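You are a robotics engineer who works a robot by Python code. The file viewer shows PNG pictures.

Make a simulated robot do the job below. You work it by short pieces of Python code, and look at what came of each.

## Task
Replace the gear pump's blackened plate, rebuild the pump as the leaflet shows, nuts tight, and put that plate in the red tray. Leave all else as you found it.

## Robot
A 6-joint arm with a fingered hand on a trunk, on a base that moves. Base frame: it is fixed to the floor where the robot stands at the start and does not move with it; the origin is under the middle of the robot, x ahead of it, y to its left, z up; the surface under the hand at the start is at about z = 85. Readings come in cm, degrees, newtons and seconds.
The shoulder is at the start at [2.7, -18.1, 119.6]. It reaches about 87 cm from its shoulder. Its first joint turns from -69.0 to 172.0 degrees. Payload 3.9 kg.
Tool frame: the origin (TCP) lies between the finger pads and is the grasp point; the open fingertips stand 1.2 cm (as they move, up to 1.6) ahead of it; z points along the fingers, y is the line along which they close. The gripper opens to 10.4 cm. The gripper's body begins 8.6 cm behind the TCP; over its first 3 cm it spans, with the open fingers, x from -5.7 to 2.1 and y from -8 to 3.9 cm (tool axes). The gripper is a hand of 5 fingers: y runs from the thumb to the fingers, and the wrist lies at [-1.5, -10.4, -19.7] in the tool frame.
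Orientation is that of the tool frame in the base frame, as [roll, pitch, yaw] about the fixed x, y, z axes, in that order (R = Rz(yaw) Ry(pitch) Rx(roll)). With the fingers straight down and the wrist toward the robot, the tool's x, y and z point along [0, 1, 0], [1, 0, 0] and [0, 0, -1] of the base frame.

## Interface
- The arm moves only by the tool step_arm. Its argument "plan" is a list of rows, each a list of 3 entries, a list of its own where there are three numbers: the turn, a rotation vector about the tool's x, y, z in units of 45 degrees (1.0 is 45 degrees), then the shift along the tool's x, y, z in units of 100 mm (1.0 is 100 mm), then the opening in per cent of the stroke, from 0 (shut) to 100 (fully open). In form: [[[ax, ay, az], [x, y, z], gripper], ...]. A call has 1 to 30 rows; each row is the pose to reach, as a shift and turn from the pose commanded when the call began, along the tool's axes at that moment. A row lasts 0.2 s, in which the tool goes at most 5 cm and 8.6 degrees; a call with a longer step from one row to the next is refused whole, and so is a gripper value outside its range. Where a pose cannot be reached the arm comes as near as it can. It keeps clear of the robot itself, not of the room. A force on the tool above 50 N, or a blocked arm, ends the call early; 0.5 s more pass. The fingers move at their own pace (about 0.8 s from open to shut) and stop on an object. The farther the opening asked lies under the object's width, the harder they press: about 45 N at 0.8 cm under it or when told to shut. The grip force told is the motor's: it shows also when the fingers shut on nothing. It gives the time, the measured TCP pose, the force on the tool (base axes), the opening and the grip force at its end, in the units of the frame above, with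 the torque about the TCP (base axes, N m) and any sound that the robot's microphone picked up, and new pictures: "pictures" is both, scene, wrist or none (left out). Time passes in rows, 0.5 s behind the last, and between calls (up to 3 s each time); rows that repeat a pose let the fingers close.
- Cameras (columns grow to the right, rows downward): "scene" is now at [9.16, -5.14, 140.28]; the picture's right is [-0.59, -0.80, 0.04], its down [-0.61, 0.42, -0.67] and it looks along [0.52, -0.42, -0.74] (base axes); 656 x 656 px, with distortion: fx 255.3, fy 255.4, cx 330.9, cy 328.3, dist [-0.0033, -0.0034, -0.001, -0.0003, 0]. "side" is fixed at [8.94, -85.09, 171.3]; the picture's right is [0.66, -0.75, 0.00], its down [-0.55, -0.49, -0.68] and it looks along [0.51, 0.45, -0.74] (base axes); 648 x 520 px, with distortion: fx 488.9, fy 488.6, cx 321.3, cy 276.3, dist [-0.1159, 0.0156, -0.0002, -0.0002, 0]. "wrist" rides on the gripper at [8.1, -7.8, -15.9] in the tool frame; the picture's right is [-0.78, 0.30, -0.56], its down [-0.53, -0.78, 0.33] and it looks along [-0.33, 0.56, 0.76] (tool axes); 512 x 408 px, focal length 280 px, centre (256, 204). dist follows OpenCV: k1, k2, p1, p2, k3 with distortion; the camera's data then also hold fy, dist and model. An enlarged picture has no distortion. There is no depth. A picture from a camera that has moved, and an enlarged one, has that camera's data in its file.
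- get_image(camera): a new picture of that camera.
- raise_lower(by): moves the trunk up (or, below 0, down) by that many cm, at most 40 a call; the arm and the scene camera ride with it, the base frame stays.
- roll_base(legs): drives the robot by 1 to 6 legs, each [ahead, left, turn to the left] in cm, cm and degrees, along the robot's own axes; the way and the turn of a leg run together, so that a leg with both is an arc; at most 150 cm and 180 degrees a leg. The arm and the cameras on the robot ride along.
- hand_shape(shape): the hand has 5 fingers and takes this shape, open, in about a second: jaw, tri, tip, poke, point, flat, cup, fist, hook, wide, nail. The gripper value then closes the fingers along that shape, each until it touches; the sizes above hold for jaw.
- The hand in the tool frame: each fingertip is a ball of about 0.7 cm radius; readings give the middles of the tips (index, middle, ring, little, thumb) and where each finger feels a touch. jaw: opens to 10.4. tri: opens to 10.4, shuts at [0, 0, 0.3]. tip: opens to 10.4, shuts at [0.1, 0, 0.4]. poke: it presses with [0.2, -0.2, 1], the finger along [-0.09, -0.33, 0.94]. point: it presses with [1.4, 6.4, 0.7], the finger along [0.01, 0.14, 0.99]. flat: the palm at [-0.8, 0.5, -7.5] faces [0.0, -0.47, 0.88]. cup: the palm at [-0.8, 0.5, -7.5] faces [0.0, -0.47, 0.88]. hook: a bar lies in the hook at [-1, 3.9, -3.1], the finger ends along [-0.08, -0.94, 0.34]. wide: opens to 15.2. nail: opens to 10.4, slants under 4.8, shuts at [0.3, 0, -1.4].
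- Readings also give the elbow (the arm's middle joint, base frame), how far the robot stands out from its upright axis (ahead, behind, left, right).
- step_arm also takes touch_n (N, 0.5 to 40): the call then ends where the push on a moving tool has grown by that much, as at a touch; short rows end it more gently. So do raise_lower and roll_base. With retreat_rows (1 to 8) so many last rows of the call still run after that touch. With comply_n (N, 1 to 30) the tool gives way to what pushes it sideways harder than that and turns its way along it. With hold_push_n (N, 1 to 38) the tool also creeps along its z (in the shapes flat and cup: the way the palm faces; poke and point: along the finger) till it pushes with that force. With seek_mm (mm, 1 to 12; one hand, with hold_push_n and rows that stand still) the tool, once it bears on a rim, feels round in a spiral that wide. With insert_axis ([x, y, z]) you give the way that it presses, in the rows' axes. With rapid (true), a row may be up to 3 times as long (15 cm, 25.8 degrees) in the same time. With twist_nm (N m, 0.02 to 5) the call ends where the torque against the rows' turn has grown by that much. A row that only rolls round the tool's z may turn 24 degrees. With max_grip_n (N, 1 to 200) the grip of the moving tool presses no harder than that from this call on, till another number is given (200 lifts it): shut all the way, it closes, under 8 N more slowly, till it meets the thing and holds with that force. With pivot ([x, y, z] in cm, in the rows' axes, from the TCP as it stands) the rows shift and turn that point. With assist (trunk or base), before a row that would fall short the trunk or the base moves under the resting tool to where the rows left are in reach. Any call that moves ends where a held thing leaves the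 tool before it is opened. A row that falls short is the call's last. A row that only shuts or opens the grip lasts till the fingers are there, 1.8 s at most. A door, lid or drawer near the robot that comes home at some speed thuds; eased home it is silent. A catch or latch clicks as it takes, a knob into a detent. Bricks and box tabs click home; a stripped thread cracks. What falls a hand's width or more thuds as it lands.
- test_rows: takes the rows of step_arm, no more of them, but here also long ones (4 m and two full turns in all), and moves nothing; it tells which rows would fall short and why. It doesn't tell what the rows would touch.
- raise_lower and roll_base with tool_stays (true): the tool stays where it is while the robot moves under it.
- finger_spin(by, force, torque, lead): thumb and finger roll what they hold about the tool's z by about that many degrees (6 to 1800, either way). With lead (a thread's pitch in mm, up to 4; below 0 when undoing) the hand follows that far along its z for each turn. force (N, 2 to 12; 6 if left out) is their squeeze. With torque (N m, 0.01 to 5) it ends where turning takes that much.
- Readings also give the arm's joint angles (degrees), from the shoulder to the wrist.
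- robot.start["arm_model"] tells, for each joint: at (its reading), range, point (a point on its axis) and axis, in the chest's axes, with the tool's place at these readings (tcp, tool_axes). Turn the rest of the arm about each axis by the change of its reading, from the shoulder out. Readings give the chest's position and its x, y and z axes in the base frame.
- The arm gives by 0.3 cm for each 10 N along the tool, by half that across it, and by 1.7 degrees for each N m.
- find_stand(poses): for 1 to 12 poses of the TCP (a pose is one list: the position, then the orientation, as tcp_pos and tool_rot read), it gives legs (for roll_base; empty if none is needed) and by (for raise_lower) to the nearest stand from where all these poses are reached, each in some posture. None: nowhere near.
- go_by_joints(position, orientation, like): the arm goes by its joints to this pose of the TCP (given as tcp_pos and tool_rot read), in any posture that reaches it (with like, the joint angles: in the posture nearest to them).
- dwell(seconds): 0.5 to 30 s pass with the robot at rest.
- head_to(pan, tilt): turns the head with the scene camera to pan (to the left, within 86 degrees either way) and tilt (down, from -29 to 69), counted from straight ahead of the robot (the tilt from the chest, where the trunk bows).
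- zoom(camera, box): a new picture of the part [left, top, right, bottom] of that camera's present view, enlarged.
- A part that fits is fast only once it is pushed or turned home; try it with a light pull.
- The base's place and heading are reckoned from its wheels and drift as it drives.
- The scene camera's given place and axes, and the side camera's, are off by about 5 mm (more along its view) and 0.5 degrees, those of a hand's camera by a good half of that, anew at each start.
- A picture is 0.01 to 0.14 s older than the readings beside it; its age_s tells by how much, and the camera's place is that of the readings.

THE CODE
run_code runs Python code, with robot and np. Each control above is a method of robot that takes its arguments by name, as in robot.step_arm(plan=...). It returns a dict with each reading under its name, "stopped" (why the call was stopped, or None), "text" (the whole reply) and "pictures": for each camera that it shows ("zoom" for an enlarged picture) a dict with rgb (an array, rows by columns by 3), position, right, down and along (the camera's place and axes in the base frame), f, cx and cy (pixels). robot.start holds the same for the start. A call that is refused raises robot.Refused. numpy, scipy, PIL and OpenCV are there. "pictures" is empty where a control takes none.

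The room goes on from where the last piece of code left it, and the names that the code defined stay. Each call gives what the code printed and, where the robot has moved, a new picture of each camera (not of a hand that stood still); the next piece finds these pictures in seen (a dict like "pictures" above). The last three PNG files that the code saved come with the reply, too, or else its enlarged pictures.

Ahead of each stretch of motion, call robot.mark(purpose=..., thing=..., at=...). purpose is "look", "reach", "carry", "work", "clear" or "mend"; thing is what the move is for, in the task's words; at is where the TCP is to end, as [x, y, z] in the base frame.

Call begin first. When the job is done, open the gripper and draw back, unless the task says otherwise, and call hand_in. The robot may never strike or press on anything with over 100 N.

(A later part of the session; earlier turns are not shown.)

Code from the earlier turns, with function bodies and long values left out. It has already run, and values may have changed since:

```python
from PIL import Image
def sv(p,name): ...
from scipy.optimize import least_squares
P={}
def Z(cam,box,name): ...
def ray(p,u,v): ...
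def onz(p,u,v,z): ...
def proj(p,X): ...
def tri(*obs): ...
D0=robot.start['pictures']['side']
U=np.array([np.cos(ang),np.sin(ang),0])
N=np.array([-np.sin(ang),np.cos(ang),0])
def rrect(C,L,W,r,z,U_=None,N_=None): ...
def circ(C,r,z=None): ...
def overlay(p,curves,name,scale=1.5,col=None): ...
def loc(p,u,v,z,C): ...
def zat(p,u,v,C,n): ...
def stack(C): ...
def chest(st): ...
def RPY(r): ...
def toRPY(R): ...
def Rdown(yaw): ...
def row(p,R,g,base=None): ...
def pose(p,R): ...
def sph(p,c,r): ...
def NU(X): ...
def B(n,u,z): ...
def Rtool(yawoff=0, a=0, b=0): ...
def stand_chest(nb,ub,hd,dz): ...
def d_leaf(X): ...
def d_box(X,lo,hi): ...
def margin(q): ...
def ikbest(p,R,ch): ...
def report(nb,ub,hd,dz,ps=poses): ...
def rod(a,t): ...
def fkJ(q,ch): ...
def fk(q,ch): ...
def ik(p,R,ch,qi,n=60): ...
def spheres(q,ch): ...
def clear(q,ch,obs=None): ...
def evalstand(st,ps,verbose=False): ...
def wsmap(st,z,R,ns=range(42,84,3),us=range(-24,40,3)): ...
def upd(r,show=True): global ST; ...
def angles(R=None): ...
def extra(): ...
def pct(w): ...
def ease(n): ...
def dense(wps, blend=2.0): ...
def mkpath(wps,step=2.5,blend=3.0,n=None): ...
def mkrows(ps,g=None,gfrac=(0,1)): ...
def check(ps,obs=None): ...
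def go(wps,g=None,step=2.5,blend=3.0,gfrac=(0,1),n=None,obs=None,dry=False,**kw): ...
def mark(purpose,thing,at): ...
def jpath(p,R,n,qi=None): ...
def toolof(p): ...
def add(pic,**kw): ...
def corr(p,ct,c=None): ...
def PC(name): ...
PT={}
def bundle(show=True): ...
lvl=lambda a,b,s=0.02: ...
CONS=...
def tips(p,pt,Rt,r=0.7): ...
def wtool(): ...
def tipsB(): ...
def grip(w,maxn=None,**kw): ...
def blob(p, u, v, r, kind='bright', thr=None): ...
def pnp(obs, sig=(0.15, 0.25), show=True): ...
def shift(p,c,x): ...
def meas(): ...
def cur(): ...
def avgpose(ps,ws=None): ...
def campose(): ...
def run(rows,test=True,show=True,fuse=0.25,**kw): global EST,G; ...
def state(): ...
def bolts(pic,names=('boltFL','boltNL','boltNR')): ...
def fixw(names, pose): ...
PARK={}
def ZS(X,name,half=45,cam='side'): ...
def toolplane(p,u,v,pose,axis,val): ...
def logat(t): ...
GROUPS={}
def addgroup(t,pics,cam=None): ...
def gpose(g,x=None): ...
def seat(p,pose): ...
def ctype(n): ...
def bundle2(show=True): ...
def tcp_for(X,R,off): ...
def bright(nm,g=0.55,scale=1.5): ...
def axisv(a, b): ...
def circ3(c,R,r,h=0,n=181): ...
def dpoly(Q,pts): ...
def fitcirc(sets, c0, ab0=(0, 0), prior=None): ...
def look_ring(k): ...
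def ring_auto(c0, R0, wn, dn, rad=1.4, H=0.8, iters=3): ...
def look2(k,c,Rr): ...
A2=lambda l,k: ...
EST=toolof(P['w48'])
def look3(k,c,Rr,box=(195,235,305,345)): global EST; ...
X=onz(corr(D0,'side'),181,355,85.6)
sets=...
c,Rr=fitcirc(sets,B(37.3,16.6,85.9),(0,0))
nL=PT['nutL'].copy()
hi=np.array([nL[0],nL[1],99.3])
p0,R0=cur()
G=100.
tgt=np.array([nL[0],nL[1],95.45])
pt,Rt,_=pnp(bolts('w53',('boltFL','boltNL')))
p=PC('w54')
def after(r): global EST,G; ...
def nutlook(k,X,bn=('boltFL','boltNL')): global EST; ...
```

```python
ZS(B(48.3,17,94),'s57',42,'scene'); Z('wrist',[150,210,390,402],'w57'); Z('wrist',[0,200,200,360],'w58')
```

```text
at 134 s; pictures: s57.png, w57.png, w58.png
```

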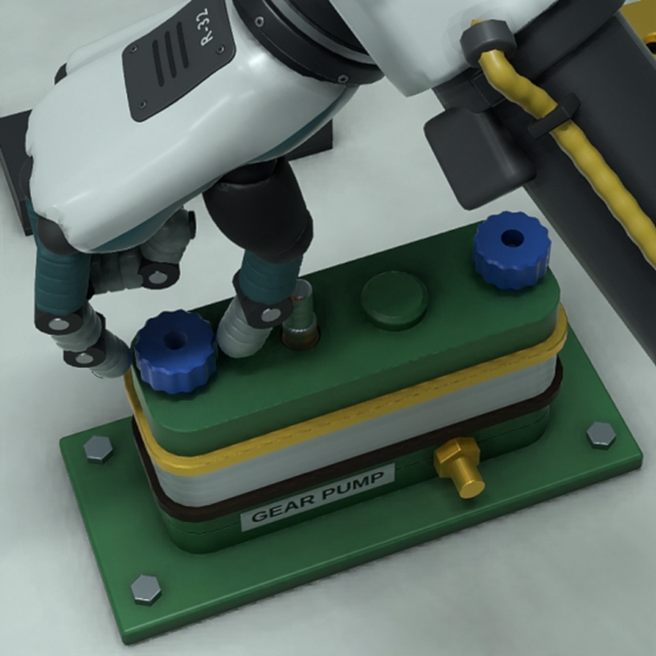

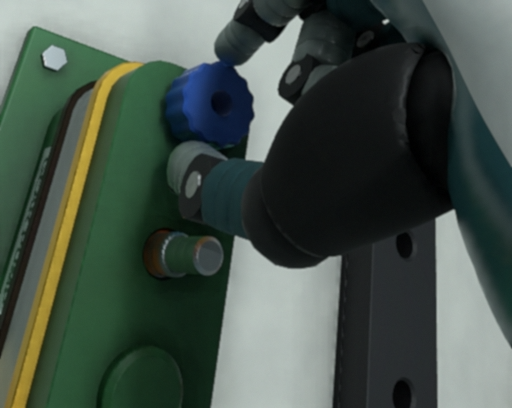

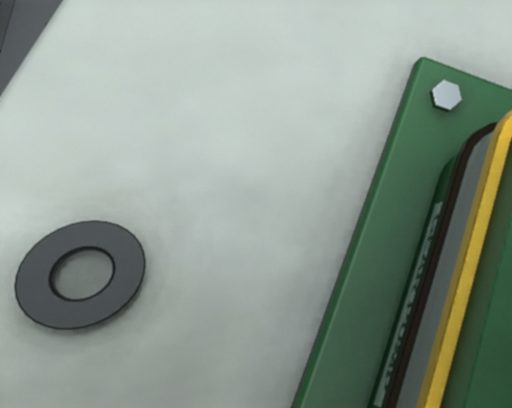

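```python
addgroup(134.1,['w55','w56','w57','w58'],toolof(P['w57']))
add('w58',boltNL=(447,95),ring=(82.5,273)); add('w57',shaft=(209,256),holdL=(405,245.5),holdR=(402,395)); add('d52',ring=(331,252.5))
PT['ring']=PARK['ring'].copy(); CONS.append(lambda p:(p['ring'][2]-p['hold_c3b'][2]-0.8)/0.08)
bundle2()
def campnp(pic,obs):
    p0=PC(pic)
    def f(x):
        p=shift(p0,p0['position'],x)
        return np.concatenate([x[:3]/0.15,x[3:]/0.2]+[(proj(p,PT[n])[0]-[u,v])*np.linalg.norm(PT[n]-p['position'])/p['f']/0.025 for n,u,v in obs])
    s=least_squares(f,np.zeros(6)); print('res',np.round(s.fun[6:]*0.025,2)); return shift(p0,p0['position'],s.x)
ps=campnp('s57',[o[1:] for o in bolts('s57')]+[('nutR',512,238)])
X,e=tri((ps,175,341.5),(PC('w55'),251,248.5)); print('nutL top now',NU(X),e,'was',NU(PT['nutL']))
EST=gpose(GROUPS[134.1])
```

```text
{'scene': array([-0.27,  0.08, -0.35,  0.22, -0.31, -0.31]), 'side': array([-0.05, -0.1 , -0.41,  0.12,  0.09, -0.28]), 'wrist': array([-0.21, -0.11,  0.37, -0.09, -0.06, -0.  ])}
boltFL [51.56  8.66 86.37]
boltNL [45.15  8.7  86.37]
boltNR [45.24 26.91 86.37]
boss [48.47 19.56 94.41]
holdL [66.5  12.25 87.33]
holdR [66.47 19.2  87.33]
hold_c1 [68.96  8.76 87.33]
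hold_c2 [68.94 22.73 87.33]
hold_c3 [64.01 22.73 87.33]
hold_c3b [64.08 22.76 85.04]
nutL [48.36 11.49 95.77]
nutR [48.42 24.12 95.77]
p1 [63.26 33.8  86.78]
p2 [63.28 38.33 86.78]
p3 [63.29 41.94 86.78]
p4 [63.32 46.44 86.78]
ring [37.37 16.74 85.86]
shaft [48.38 16.   96.58]
rms 0.6384372512395389 [('s1', 'boss', array([-2.4,  0.1])), ('d2', 'holdL', array([ 3.2, -0.3])), ('s2', 'hold_c2', array([-2.7, -0.9])), ('w3', 'holdR', array([-3.8,  0.1]))]
tips [ 0.1  -0.67  0.86  0.78 -0.73 -0.83 -0.41 -0.5   0.44  1.08 -0.35  0.56  0.55  0.3  -0.04  0.36  0.4  -1.03 -1.22 -0.59] touch [-0.83 -1.92]
8.0 [ 48.14  16.34 102.86] [ 0.1  -0.01  0.    0.11 -0.04  0.01]
13.5 [48.07 16.1  98.08] [ 0.03 -0.   -0.   -0.    0.    0.05]
16.6 [48.21 15.83 96.11] [-0.06 -0.02 -0.01 -0.    0.04  0.01]
21.0 [48.19 16.02 99.32] [ 0.05 -0.04 -0.11 -0.06 -0.03  0.01]
35.0 [48.34 15.87 95.49] [-0.02  0.09 -0.04  0.    0.01 -0.03]
37.0 [48.3  16.09 95.76] [-0.06 -0.05  0.09  0.02  0.03 -0.13]
43.9 [48.29 16.11 93.57] [-0.01  0.    0.1  -0.    0.05 -0.01]
47.5 [48.27 16.14 94.47] [ 0.04  0.02 -0.1  -0.03 -0.05 -0.02]
134.1 [48.33 11.42 95.91] [-0.06  0.01  0.04 -0.05 -0.05  0.05]
res [ 0.    0.01  0.   -0.   -0.01  0.01  0.01 -0.02]
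nutL top now [48.38 11.48 95.78] [0.04, 0.04] was [48.36 11.49 95.77]
at 134 s; pictures: none, as the robot has not moved
```

```python
nL=PT['nutL'].copy(); nR=PT['nutR'].copy()
c0=np.array([nL[0],nL[1],95.42]); mark('work','loosen the left nut',c0)
p0,R0=cur(); G=pct(2.8)
ps=[(p0+(c0-p0)*t,Rtool(80-68*t)) for t in ease(12)]
run([row(p,R,pct(2.8 if i<3 else 3.4)) for i,(p,R) in enumerate(ps)])
grip(0,28); extra()
for y in (18,26):
    go([(c0,Rtool(y))],n=3); extra()
Z('wrist',[195,200,315,296],'w59')
```

```text
t 136.9 stop: None | F(NUz) [-0.37  0.93 -0.4 ] T [0.   0.   0.01] w 3.33 gf 0.1 q [8.0, 0.2, 0.0, 123.7, -1.5, -94.3, 2.2]
   meas avg [48.38 11.58 95.33] [11.99 -0.06 -0.11] EST [48.36 11.51 95.4 ] [12.   -0.01 -0.03]
t 138.5 stop: None | F(NUz) [ 1.28 -0.24  0.1 ] T [-0.01  0.05  0.  ] w 2.02 gf 28.3 q [8.1, 0.3, 0.0, 123.7, -1.4, -94.3, 2.2]
   meas avg [48.42 11.59 95.37] [12.08 -0.03 -0.1 ] EST [48.36 11.51 95.4 ] [12.   -0.01 -0.03]
mean force: [0.86, -0.18, 0.26] | shape: tip | fingertips: [[0.02, 1.87, 0.39], [-0.85, -0.38, -5.37], [-2.51, -0.67, -6.21], [-3.61, -0.79, -6.7], [0.07, -1.73, 0.24]] | touch: [[0.02, 1.45, 0.38], -, -, -, [0.0, -1.27, 0.2]] | joints allow a turn about the tool's z of: [0.0, -90.0]
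check: margin 20.1 max dq 2.6 {'leaf': (16.6, 'hand'), 'pump': (8.9, 'hand'), 'table': (15.6, 'fore'), 'col': (-3.7, 'elbow')} q end [  8.   4.   0. 124.   5. -94.  -0.]
t 139.4 stop: None | F(NUz) [-1.19 -1.75  0.3 ] T [ 0.03  0.01 -0.03] w 1.98 gf 28.0 q [7.8, 3.7, 0.0, 124.4, 5.2, -94.5, -0.4]
   meas avg [48.37 11.61 95.37] [18.04 -0.08 -0.05] EST [48.36 11.52 95.41] [18.01 -0.02 -0.01]
shape: tip | fingertips: [[0.1, 1.69, 0.38], [-0.82, -0.22, -5.88], [-2.47, -0.36, -6.6], [-3.72, -0.55, -6.97], [0.07, -1.73, 0.24]] | touch: [[0.04, 1.42, 0.32], -, -, -, [0.01, -1.12, 0.17]] | joints allow a turn about the tool's z of: [10.0, -80.0]
check: margin 19.8 max dq 3.6 {'leaf': (15.8, 'wrist'), 'pump': (8.9, 'hand'), 'table': (15.5, 'fore'), 'col': (-1.6, 'elbow')} q end [  8.   8.   0. 124.  14. -94.  -4.]
t 140.3 stop: None | F(NUz) [-0.4   0.83  0.5 ] T [0.   0.04 0.  ] w 1.98 gf 28.1 q [7.7, 8.1, 0.0, 124.7, 13.7, -94.4, -3.8]
   meas avg [48.32 11.56 95.35] [25.99 -0.11  0.1 ] EST [48.35 11.51 95.4 ] [26.   -0.03  0.03]
shape: tip | fingertips: [[0.1, 1.69, 0.38], [-0.82, -0.22, -5.88], [-2.47, -0.36, -6.6], [-3.72, -0.55, -6.97], [0.03, -1.7, 0.24]] | touch: [[-0.04, 1.37, 0.37], -, -, -, [-0.12, -1.2, 0.25]] | joints allow a turn about the tool's z of: [30.0, -80.0]
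at 140 s; pictures: scene, wrist, side, w59.png
```

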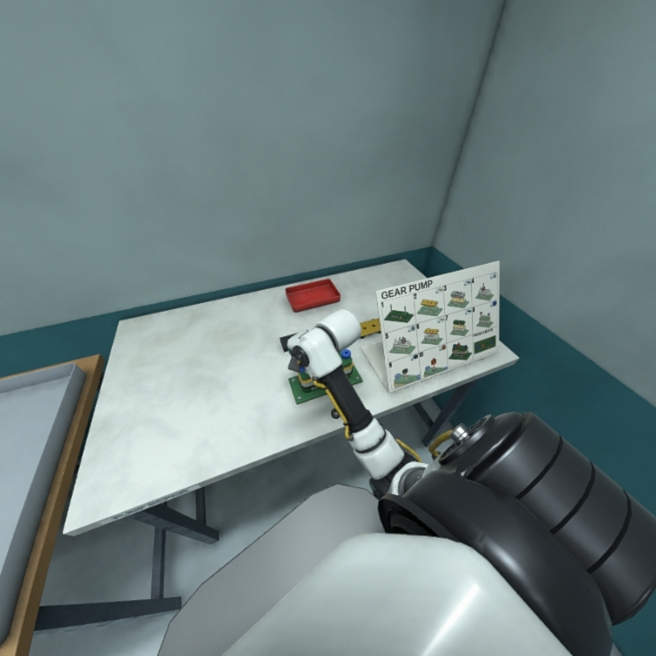

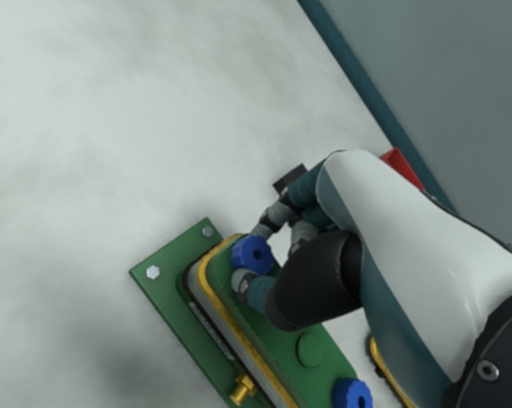

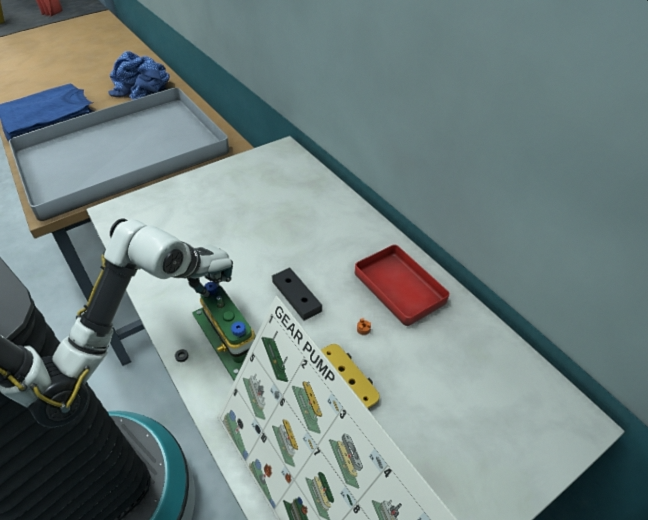

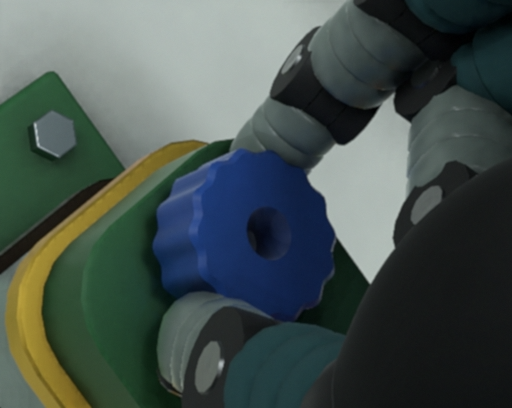

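```python
go([(c0,Rtool(37))],n=3); Z('wrist',[195,200,315,296],'w60')
go([(c0,Rtool(68))],n=6); extra(); Z('wrist',[195,200,315,296],'w61')
def nut_h(k,X,hint=None):
    p=ZS(B(48.3,17,94),'s%d'%k,42,'scene'); ps=campnp('s%d'%k,[o[1:] for o in bolts('s%d'%k,hint or ('boltFL','boltNL','boltNR'))])
    return ps
ps=nut_h(62,nL)
print(proj(ps,[nL,nL+[0,0,0.2]]))
Image.fromarray(np.hstack([P[k]['rgb'][120:350,130:360] for k in ('w59','w60','w61')])).resize((1380,460)).save('cmp.png')
```

```text
check: margin 20.0 max dq 4.9 {'leaf': (14.5, 'wrist'), 'pump': (8.8, 'hand'), 'table': (15.5, 'fore'), 'col': (1.1, 'elbow')} q end [  8.  14.   0. 124.  25. -94.  -9.]
t 141.3 stop: None | F(NUz) [-0.11  0.75 -1.4 ] T [ 0.04  0.02 -0.03] w 1.94 gf 28.3 q [8.1, 14.1, 0.0, 124.3, 25.6, -94.1, -9.0]
   meas avg [48.33 11.54 95.46] [37.07 -0.1   0.02] EST [48.35 11.5  95.43] [37.02 -0.03  0.01]
check: margin 18.8 max dq 7.1 {'leaf': (9.9, 'wrist'), 'pump': (8.8, 'hand'), 'table': (15.6, 'elbow'), 'col': (3.5, 'upper')} q end [ 13.  24.   0. 117.  53. -96. -31.]
t 142.7 stop: None | F(NUz) [-0.41  1.97  0.1 ] T [ 0.    0.01 -0.04] w 1.93 gf 28.1 q [12.8, 24.9, 0.0, 117.6, 53.2, -96.1, -30.6]
   meas avg [48.39 11.58 95.4 ] [68.05 -0.04 -0.01] EST [48.37 11.51 95.41] [68.01 -0.01 -0.  ]
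shape: tip | fingertips: [[0.1, 1.69, 0.38], [-0.82, -0.22, -5.88], [-2.47, -0.36, -6.6], [-3.72, -0.55, -6.97], [0.03, -1.7, 0.24]] | touch: [[0.0, 1.28, 0.44], -, -, -, [0.02, -1.31, 0.24]] | joints allow a turn about the tool's z of: [70.0, -30.0]
res [ 0.    0.01  0.   -0.01 -0.   -0.  ]
[[173.82 340.95]
 [173.39 337.4 ]]
at 143 s; pictures: scene, wrist, side, w61.png, s62.png, cmp.png
```

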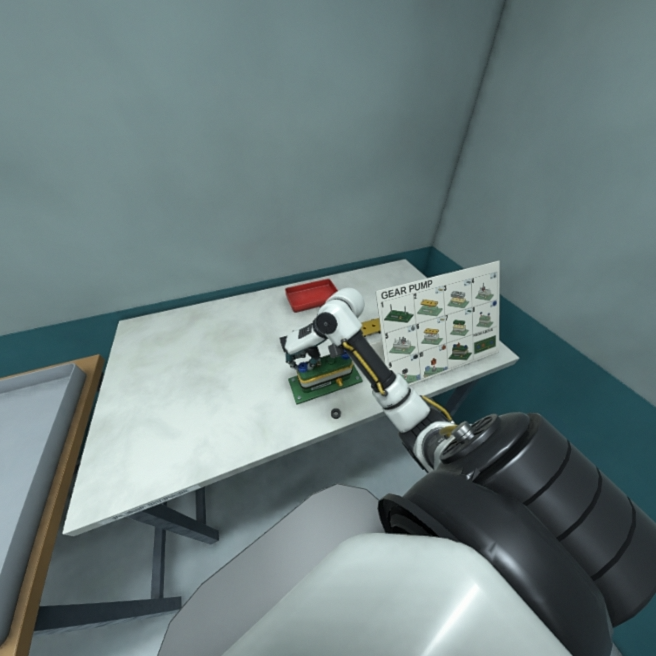

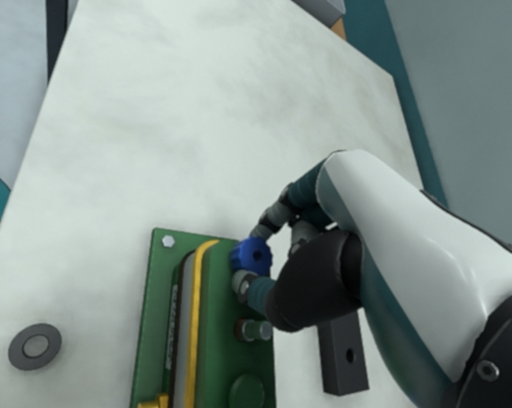

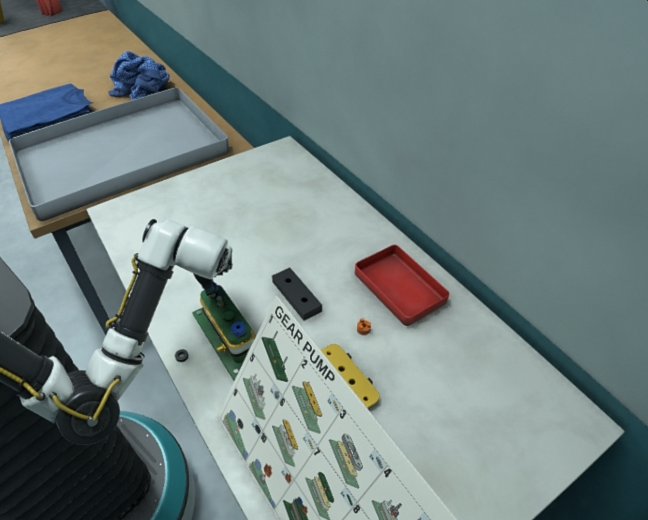

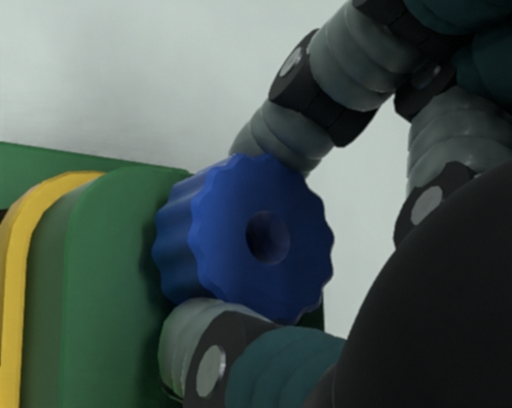

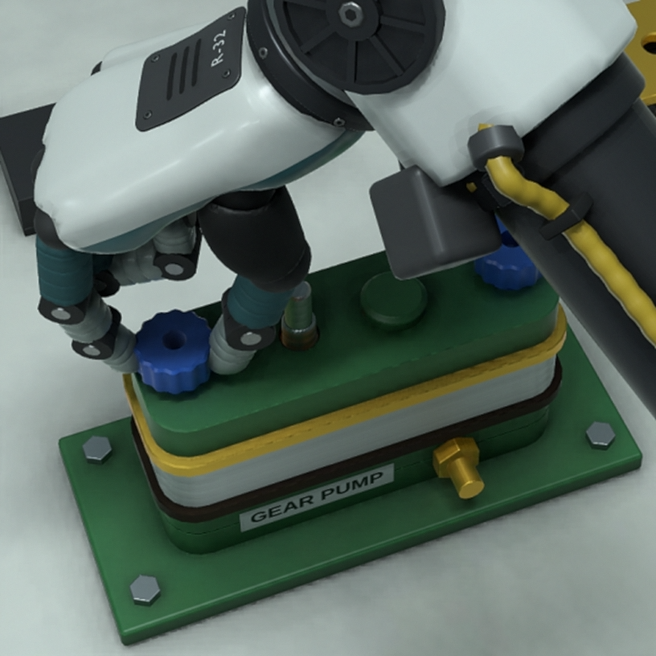

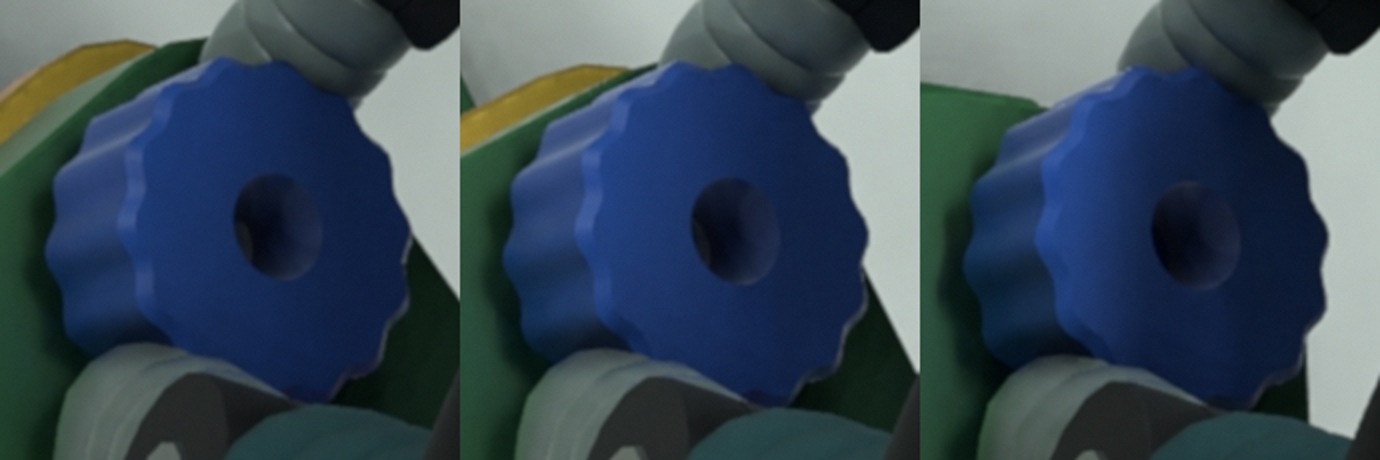

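```python
go([(c0+[0,0,0.3],Rtool(68))],n=3); extra()
Z('wrist',[195,200,315,296],'w63'); ps=nut_h(63,nL)
```

```text
check: margin 18.5 max dq 0.5 {'leaf': (9.9, 'wrist'), 'pump': (8.9, 'hand'), 'table': (15.6, 'elbow'), 'col': (7.3, 'upper')} q end [ 13.  25.   0. 117.  53. -97. -31.]
t 143.3 stop: None | F(NUz) [ 1.33  1.1  -3.8 ] T [ 0.03 -0.01 -0.05] w 1.93 gf 27.5 q [12.8, 24.9, 0.0, 117.8, 53.2, -96.1, -30.3]
   meas avg [48.36 11.57 95.43] [67.9  -0.03 -0.03] EST [48.36 11.49 95.72] [68. -0.  0.]
shape: tip | fingertips: [[0.1, 1.69, 0.38], [-0.82, -0.22, -5.88], [-2.47, -0.36, -6.6], [-3.72, -0.55, -6.97], [0.03, -1.7, 0.24]] | touch: [[-0.03, 1.35, 0.45], -, -, -, [-0.06, -1.36, 0.16]] | joints allow a turn about the tool's z of: [70.0, -30.0]
res [-0.  0.  0. -0. -0. -0.]
at 143 s; pictures: scene, wrist, side, w63.png, s63.png
```

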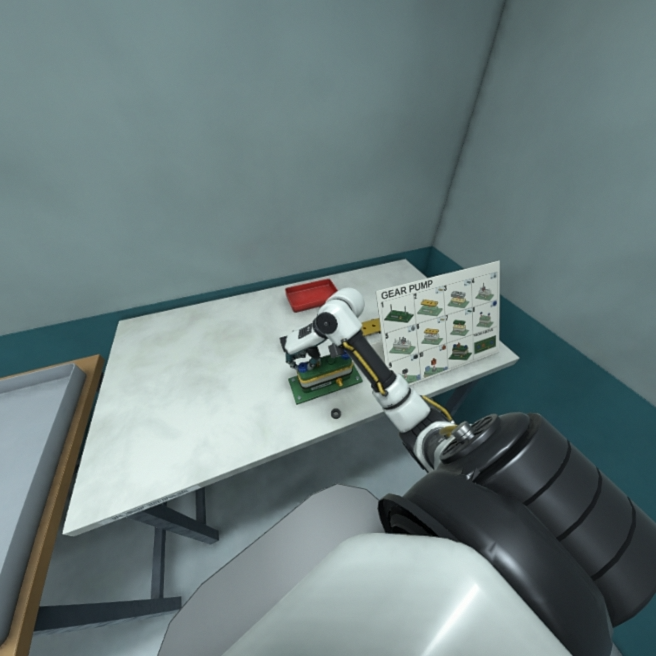

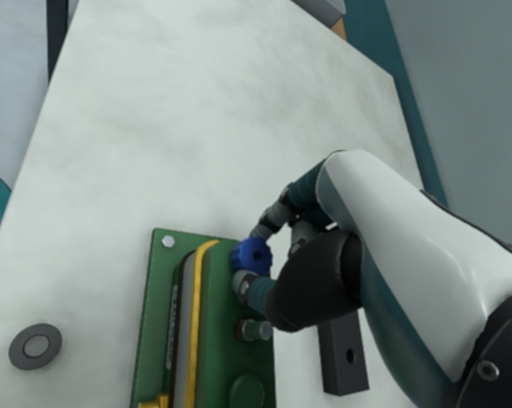

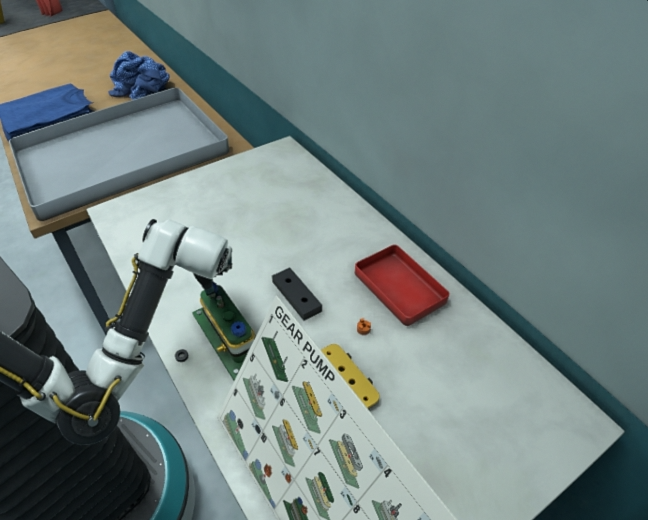

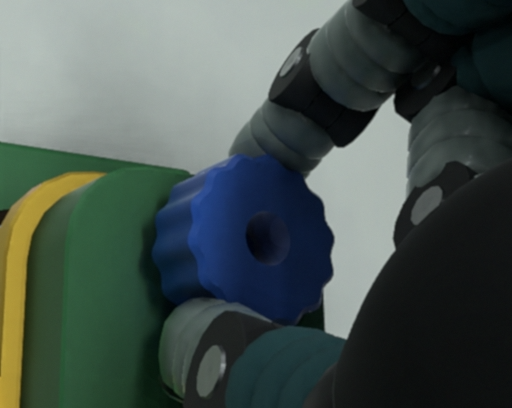

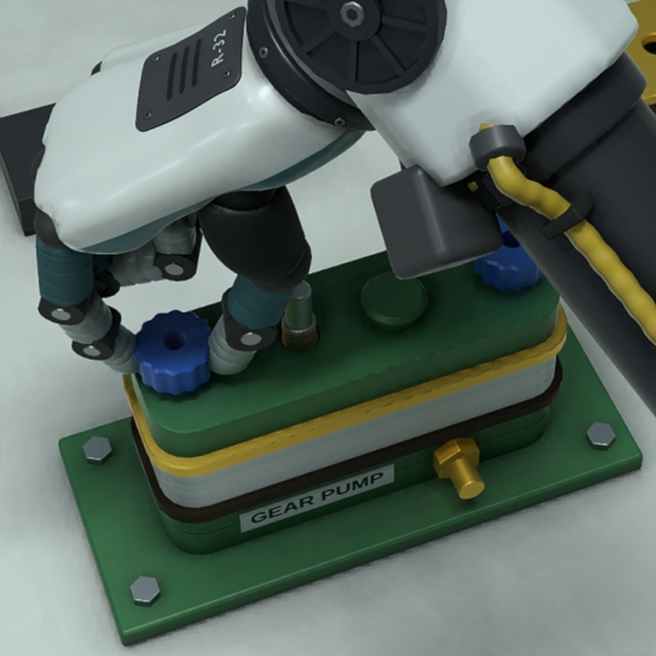

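```python
def stroke(c,ya,yb,dz_turn=0.0,wopen=3.2,force=14,nb=5,nt=5,show=False,**kw):
    # open, swing to ya, shut, turn to yb
    p0,R0=cur(); y0=angles(R0)[0]; rows=[row(p0*[1,1,0]+[0,0,c[2]],R0,pct(wopen))]
    for t in ease(nb): rows.append(row(p0+(c-p0)*[t,t,1],Rtool(y0+(ya-y0)*t),pct(wopen)))
    rows.append(row(c,Rtool(ya),0))
    for t in ease(nt): rows.append(row(c+[0,0,dz_turn*t],Rtool(ya+(yb-ya)*t),0))
    r=run(rows,show=False,fuse=0.15,max_grip_n=force,**kw)
    m=avgpose([meas(),campose()])
    print('t',r['t'],r['stopped'],'z',round(m[0][2],2),'cmd',round(c[2]+dz_turn,2),'NU',NU(m[0])[:2],'yaw',round(angles(m[1])[0],1),'F',NU(r['ft_force']),'Tz',r['torque'][2],'w',r['grip_width'],'gf',r['grip_force'])
    return r,m
mark('work','unscrew the left nut',c0+[0,0,1])
TURN_L=56
for i in range(5):
    c=c0+[0,0,0.03*i]; r,m=stroke(c,12,72,dz_turn=0.3); TURN_L+=60
    EST=(c+[0,0,0.3],Rtool(72)) if not r['stopped'] else EST
    if r['stopped'] or r['ft_force'][2]>-1.2: break
print(TURN_L); Z('wrist',[195,200,315,296],'w64'); ps=nut_h(64,nL); print(proj(ps,[nL,nL+[0,0,0.2]]))
```

```text
t 146.8 None z 95.57 cmd 95.72 NU [48.23 11.49] yaw 71.9 F [-1.43  2.03 -6.2 ] Tz -0.07 w 2.2 gf 14.4
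t 150.5 None z 95.52 cmd 95.75 NU [48.51 11.54] yaw 72.3 F [ 0.    3.52 -3.1 ] Tz -0.02 w 2.45 gf 13.9
t 154.1 None z 95.64 cmd 95.78 NU [48.21 11.37] yaw 72.3 F [-2.41 -2.05 -3.9 ] Tz -0.04 w 2.0 gf 14.0
t 157.8 None z 95.59 cmd 95.81 NU [48.37 11.53] yaw 72.1 F [-0.66 -0.14 -4.7 ] Tz -0.02 w 2.15 gf 14.1
t 161.6 None z 95.64 cmd 95.84 NU [48.37 11.47] yaw 72.3 F [-1.03  0.79 -5.3 ] Tz -0.03 w 2.09 gf 14.3
356
res [ 0.    0.01  0.   -0.   -0.   -0.  ]
[[174.3  341.28]
 [173.88 337.74]]
at 162 s; pictures: scene, wrist, side, w64.png, s64.png
```

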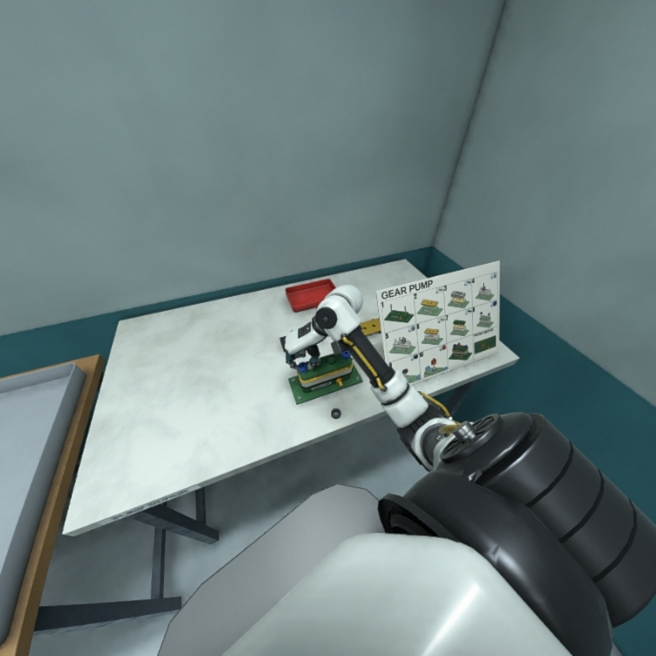

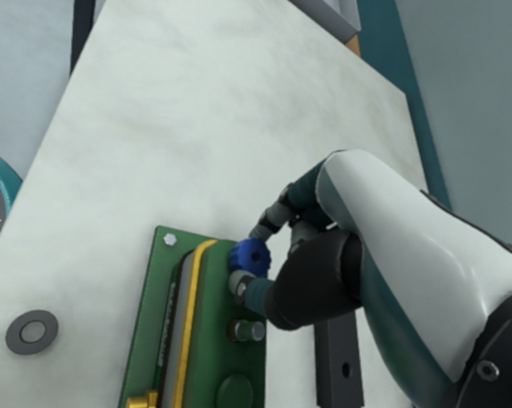

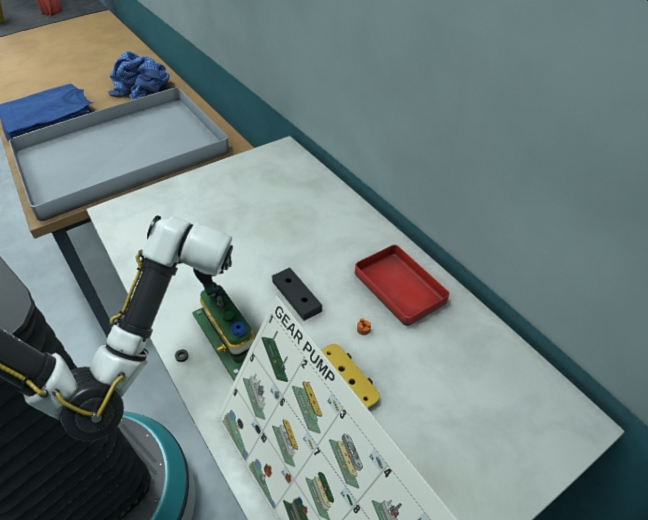

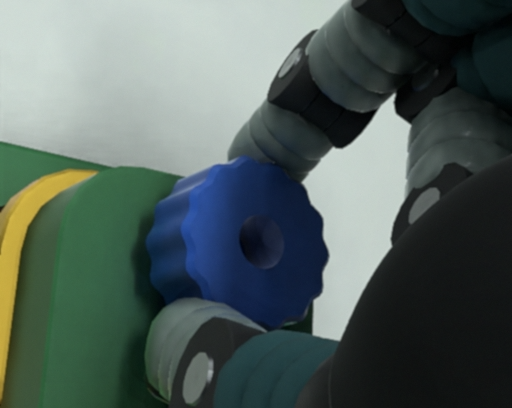

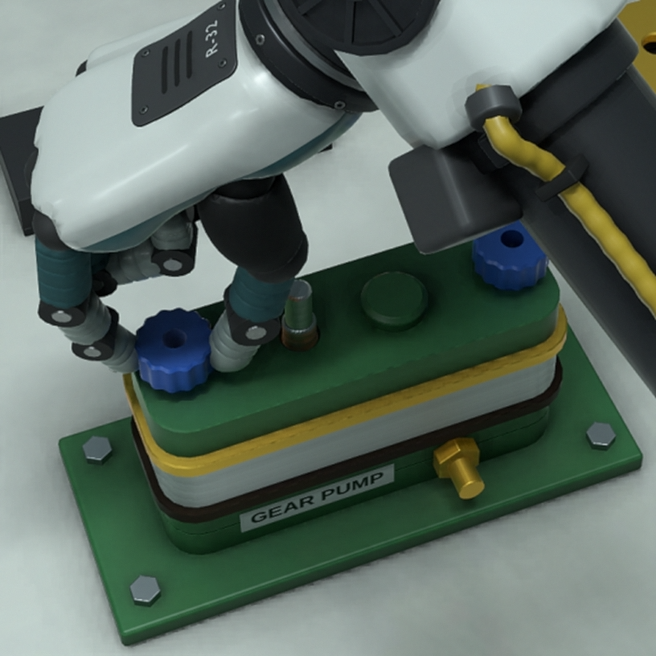

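```python
def unscrew(c0,turned,ya,yb,nmax,pitch=0.125):
    global EST
    for i in range(nmax):
        c=c0+[0,0,pitch*turned/360]; r,m=stroke(c,ya,yb,dz_turn=0.28); turned+=yb-ya
        if not r['stopped']: EST=(c+[0,0,0.28],Rtool(yb))
        if r['stopped'] or r['ft_force'][2]>-1.3: print('free?'); break
    return turned
TURN_L=unscrew(c0,TURN_L,12,78,8)
print(TURN_L); Z('wrist',[195,200,315,296],'w65'); ps=nut_h(65,nL); print(proj(ps,[nL,nL+[0,0,0.2]]))
```

```text
t 165.2 None z 95.62 cmd 95.82 NU [48.36 11.48] yaw 78.1 F [-1.59  0.63 -5.6 ] Tz -0.05 w 2.12 gf 14.1
t 169.1 None z 95.65 cmd 95.85 NU [48.35 11.51] yaw 78.0 F [-0.37  0.93 -3.7 ] Tz 0.03 w 2.22 gf 14.1
t 172.8 None z 95.66 cmd 95.87 NU [48.26 11.57] yaw 78.2 F [-0.25  1.   -4.7 ] Tz -0.02 w 2.06 gf 14.5
t 176.6 None z 95.61 cmd 95.89 NU [48.28 11.47] yaw 78.1 F [-4.03 -1.93 -4.8 ] Tz -0.01 w 2.11 gf 14.2
t 180.5 None z 95.68 cmd 95.92 NU [48.3  11.52] yaw 78.1 F [ 0.74  0.84 -4.3 ] Tz -0.05 w 2.11 gf 14.0
t 184.4 None z 95.8 cmd 95.94 NU [48.33 11.5 ] yaw 78.1 F [ 0.81  2.68 -3.4 ] Tz -0.02 w 2.14 gf 14.2
t 188.0 None z 95.8 cmd 95.96 NU [48.35 11.56] yaw 78.2 F [-1.17  1.45 -3.  ] Tz -0.01 w 2.29 gf 14.3
t 191.8 None z 95.82 cmd 95.98 NU [48.31 11.52] yaw 78.2 F [-0.62  0.78 -5.6 ] Tz 0.0 w 2.15 gf 14.3
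884
res [ 0.    0.01  0.   -0.01 -0.   -0.  ]
[[173.8  341.06]
 [173.37 337.52]]
at 192 s; pictures: scene, wrist, side, w65.png, s65.png
```

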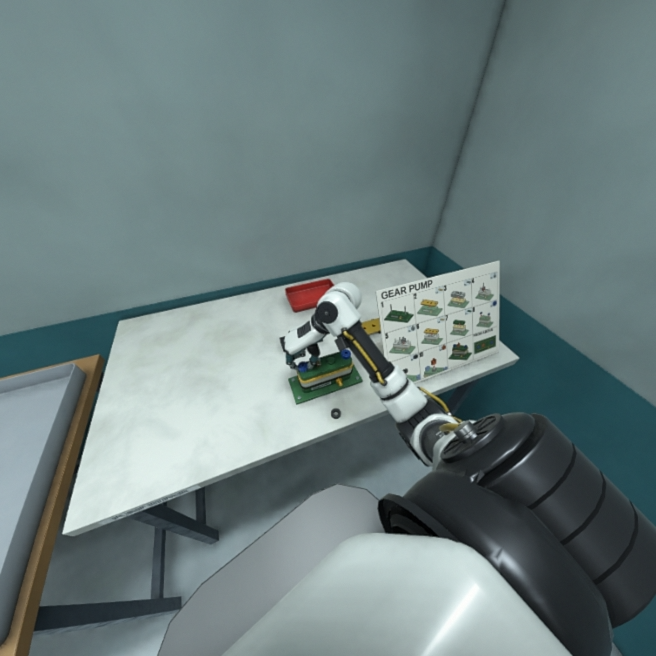

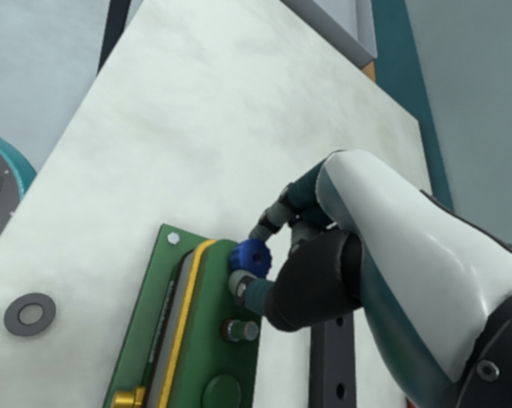

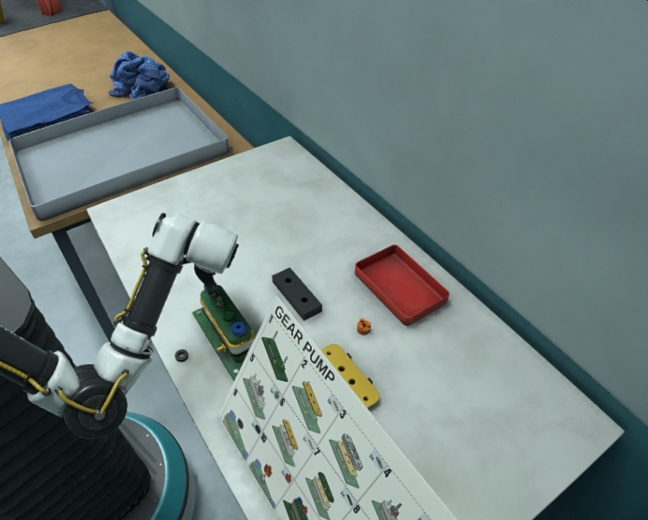

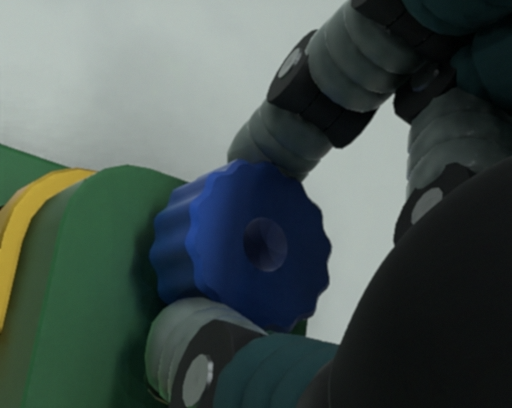

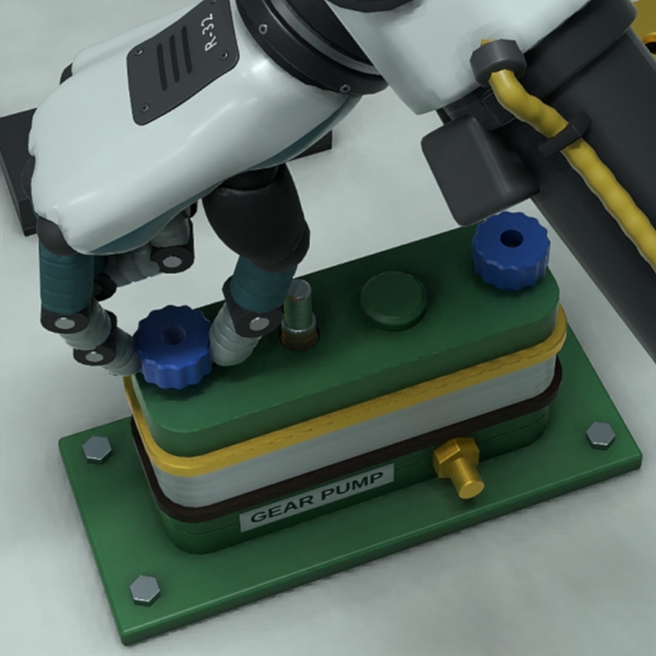

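```python
TURN_L=unscrew(c0,TURN_L,12,78,8,0.145)
print(TURN_L); Z('wrist',[195,200,315,296],'w66'); ps=nut_h(66,nL); print(proj(ps,[nL,nL+[0,0,0.5]]))
```

```text
t 195.3 None z 95.81 cmd 96.06 NU [48.2 11.6] yaw 78.3 F [-3.25  0.24 -4.3 ] Tz -0.08 w 2.29 gf 14.0
t 199.3 None z 95.9 cmd 96.08 NU [48.36 11.62] yaw 78.2 F [-1.12  1.23 -3.8 ] Tz -0.04 w 2.18 gf 14.3
t 202.8 None z 95.88 cmd 96.11 NU [48.26 11.53] yaw 78.2 F [-1.07  1.42 -4.6 ] Tz -0.04 w 2.12 gf 14.2
t 206.4 None z 95.95 cmd 96.14 NU [48.21 11.55] yaw 78.2 F [-0.45  0.64 -2.1 ] Tz -0.08 w 2.21 gf 13.6
t 210.3 None z 96.25 cmd 96.16 NU [48.34 11.5 ] yaw 78.5 F [-0.3   1.22 -0.5 ] Tz 0.0 w 1.99 gf 13.7
free?
1214
res [ 0.  0.  0. -0. -0. -0.]
[[173.8  341.48]
 [172.73 332.59]]
at 210 s; pictures: scene, wrist, side, w66.png, s66.png
```

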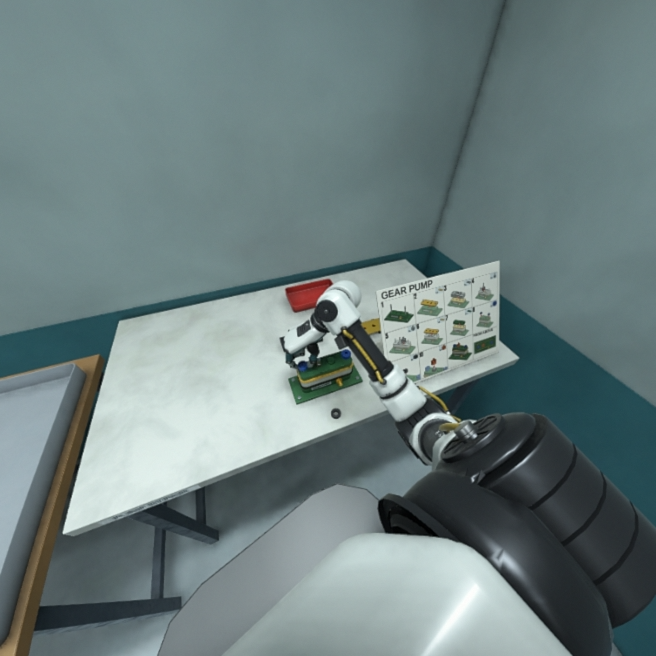

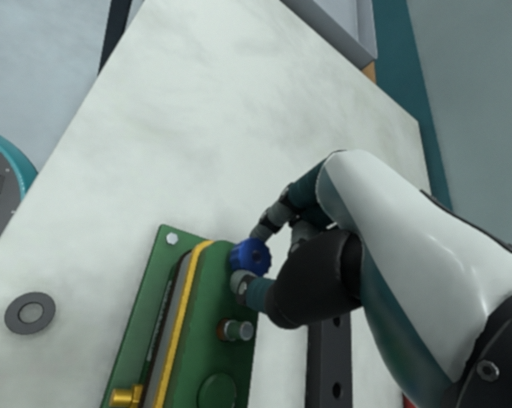

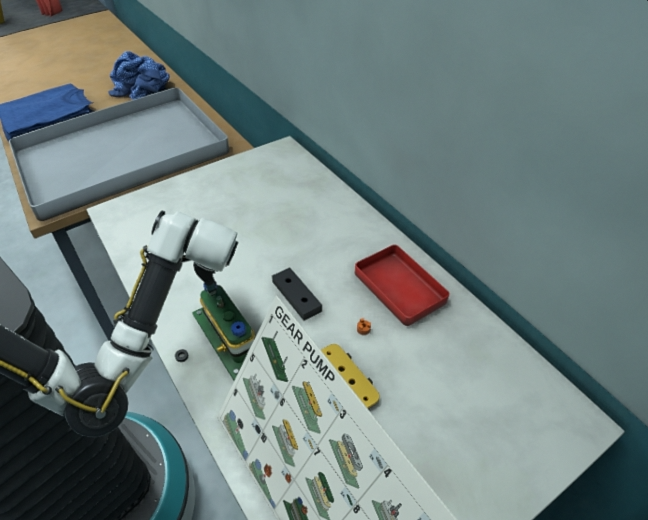

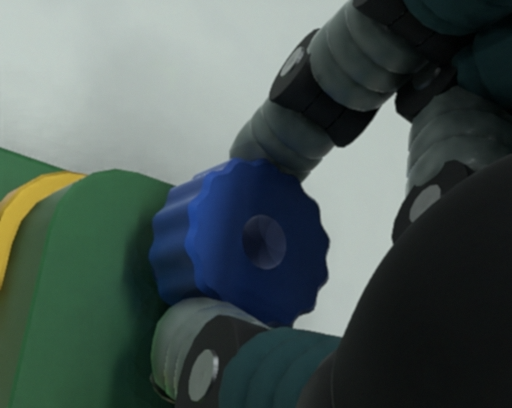

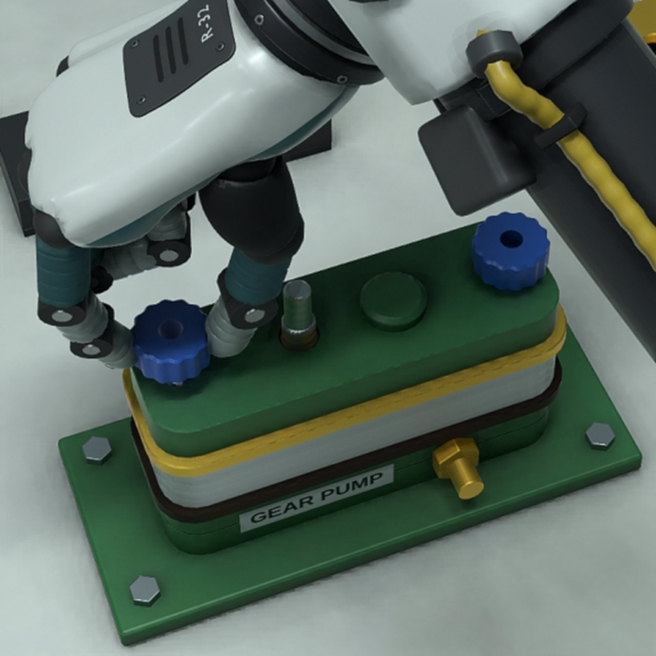

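```python
ZT=85.05
def setdown(spot,R,ztcp,touch=2.5,depth=0.6):
    go([(spot*[1,1,0]+[0,0,ztcp-depth],R)],n=8,touch_n=touch); extra()
spot=B(74.4,13,0); mark('carry','left nut to a spot on the table',spot+[0,0,ZT+1.4])
p0,R0=cur()
go([(p0+[0,0,2.5],R0),(B(55,11.5,99),Rtool(50)),(spot+[0,0,92],Rtool(3)),(spot+[0,0,ZT+2.1],Rtool(0))],step=3,blend=2,max_grip_n=9); extra()
Z('wrist',[195,200,315,296],'w67'); ZS(cur()[0],'d67',30)
setdown(spot,Rtool(0),ZT+1.4)
Z('wrist',[195,200,315,296],'w68')
```

```text
check: margin 13.1 max dq 8.7 {'leaf': (9.2, 'wrist'), 'pump': (4.6, 'fore'), 'table': (10.8, 'fore'), 'col': (5.2, 'upper')} q end [ 52.   6.   0.  34.  -5. -49.  13.]
t 215.9 stop: None | F(NUz) [-0.53 -0.07  0.1 ] T [0.01 0.02 0.  ] w 2.09 gf 9.8 q [50.1, 5.7, 0.0, 37.3, -4.4, -50.4, 13.1]
   meas avg [74.44 13.02 86.99] [0.17 0.18 0.16] EST [74.41 13.   87.11] [0.04 0.04 0.04]
shape: tip | fingertips: [[0.03, 1.71, 0.45], [-0.74, -0.15, -5.92], [-2.46, -0.47, -6.6], [-3.69, -0.59, -6.99], [0.04, -1.83, 0.31]] | touch: [[0.03, 1.3, 0.35], -, -, -, [-0.03, -1.36, 0.21]] | joints allow a turn about the tool's z of: [30.0, -30.0]
check: margin 28.7 max dq 2.0 {'leaf': (18.5, 'fore'), 'pump': (3.7, 'fore'), 'table': (9.6, 'fore'), 'col': (9.7, 'upper')} q end [ 52.   6.   0.  31.  -5. -46.  14.]
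t 217.8 stop: stopped in row 7: the force on the tool changed by as much as was asked; the commanded pose now lies on the row's line, as far along as the tool got | F(NUz) [0.25 0.55 1.3 ] T [ 0.03 -0.04 -0.05] w 2.17 gf 9.0 q [50.9, 5.7, 0.0, 34.6, -4.6, -48.5, 13.2]
   meas avg [74.51 13.04 86.36] [0.21 0.1  0.17] EST [74.51 13.04 86.36] [0.21 0.1  0.17]
shape: tip | fingertips: [[0.03, 1.71, 0.45], [-0.74, -0.15, -5.92], [-2.46, -0.47, -6.6], [-3.69, -0.59, -6.99], [0.04, -1.83, 0.31]] | touch: [[0.01, 1.34, 0.32], -, -, -, [-0.01, -1.31, 0.27]] | joints allow a turn about the tool's z of: [30.0, -20.0] | stopped in row 7: the force on the tool changed by as much as was asked; the commanded pose now lies on the row's line, as far along as the tool got
at 218 s; pictures: scene, wrist, side, w67.png, d67.png, w68.png
```

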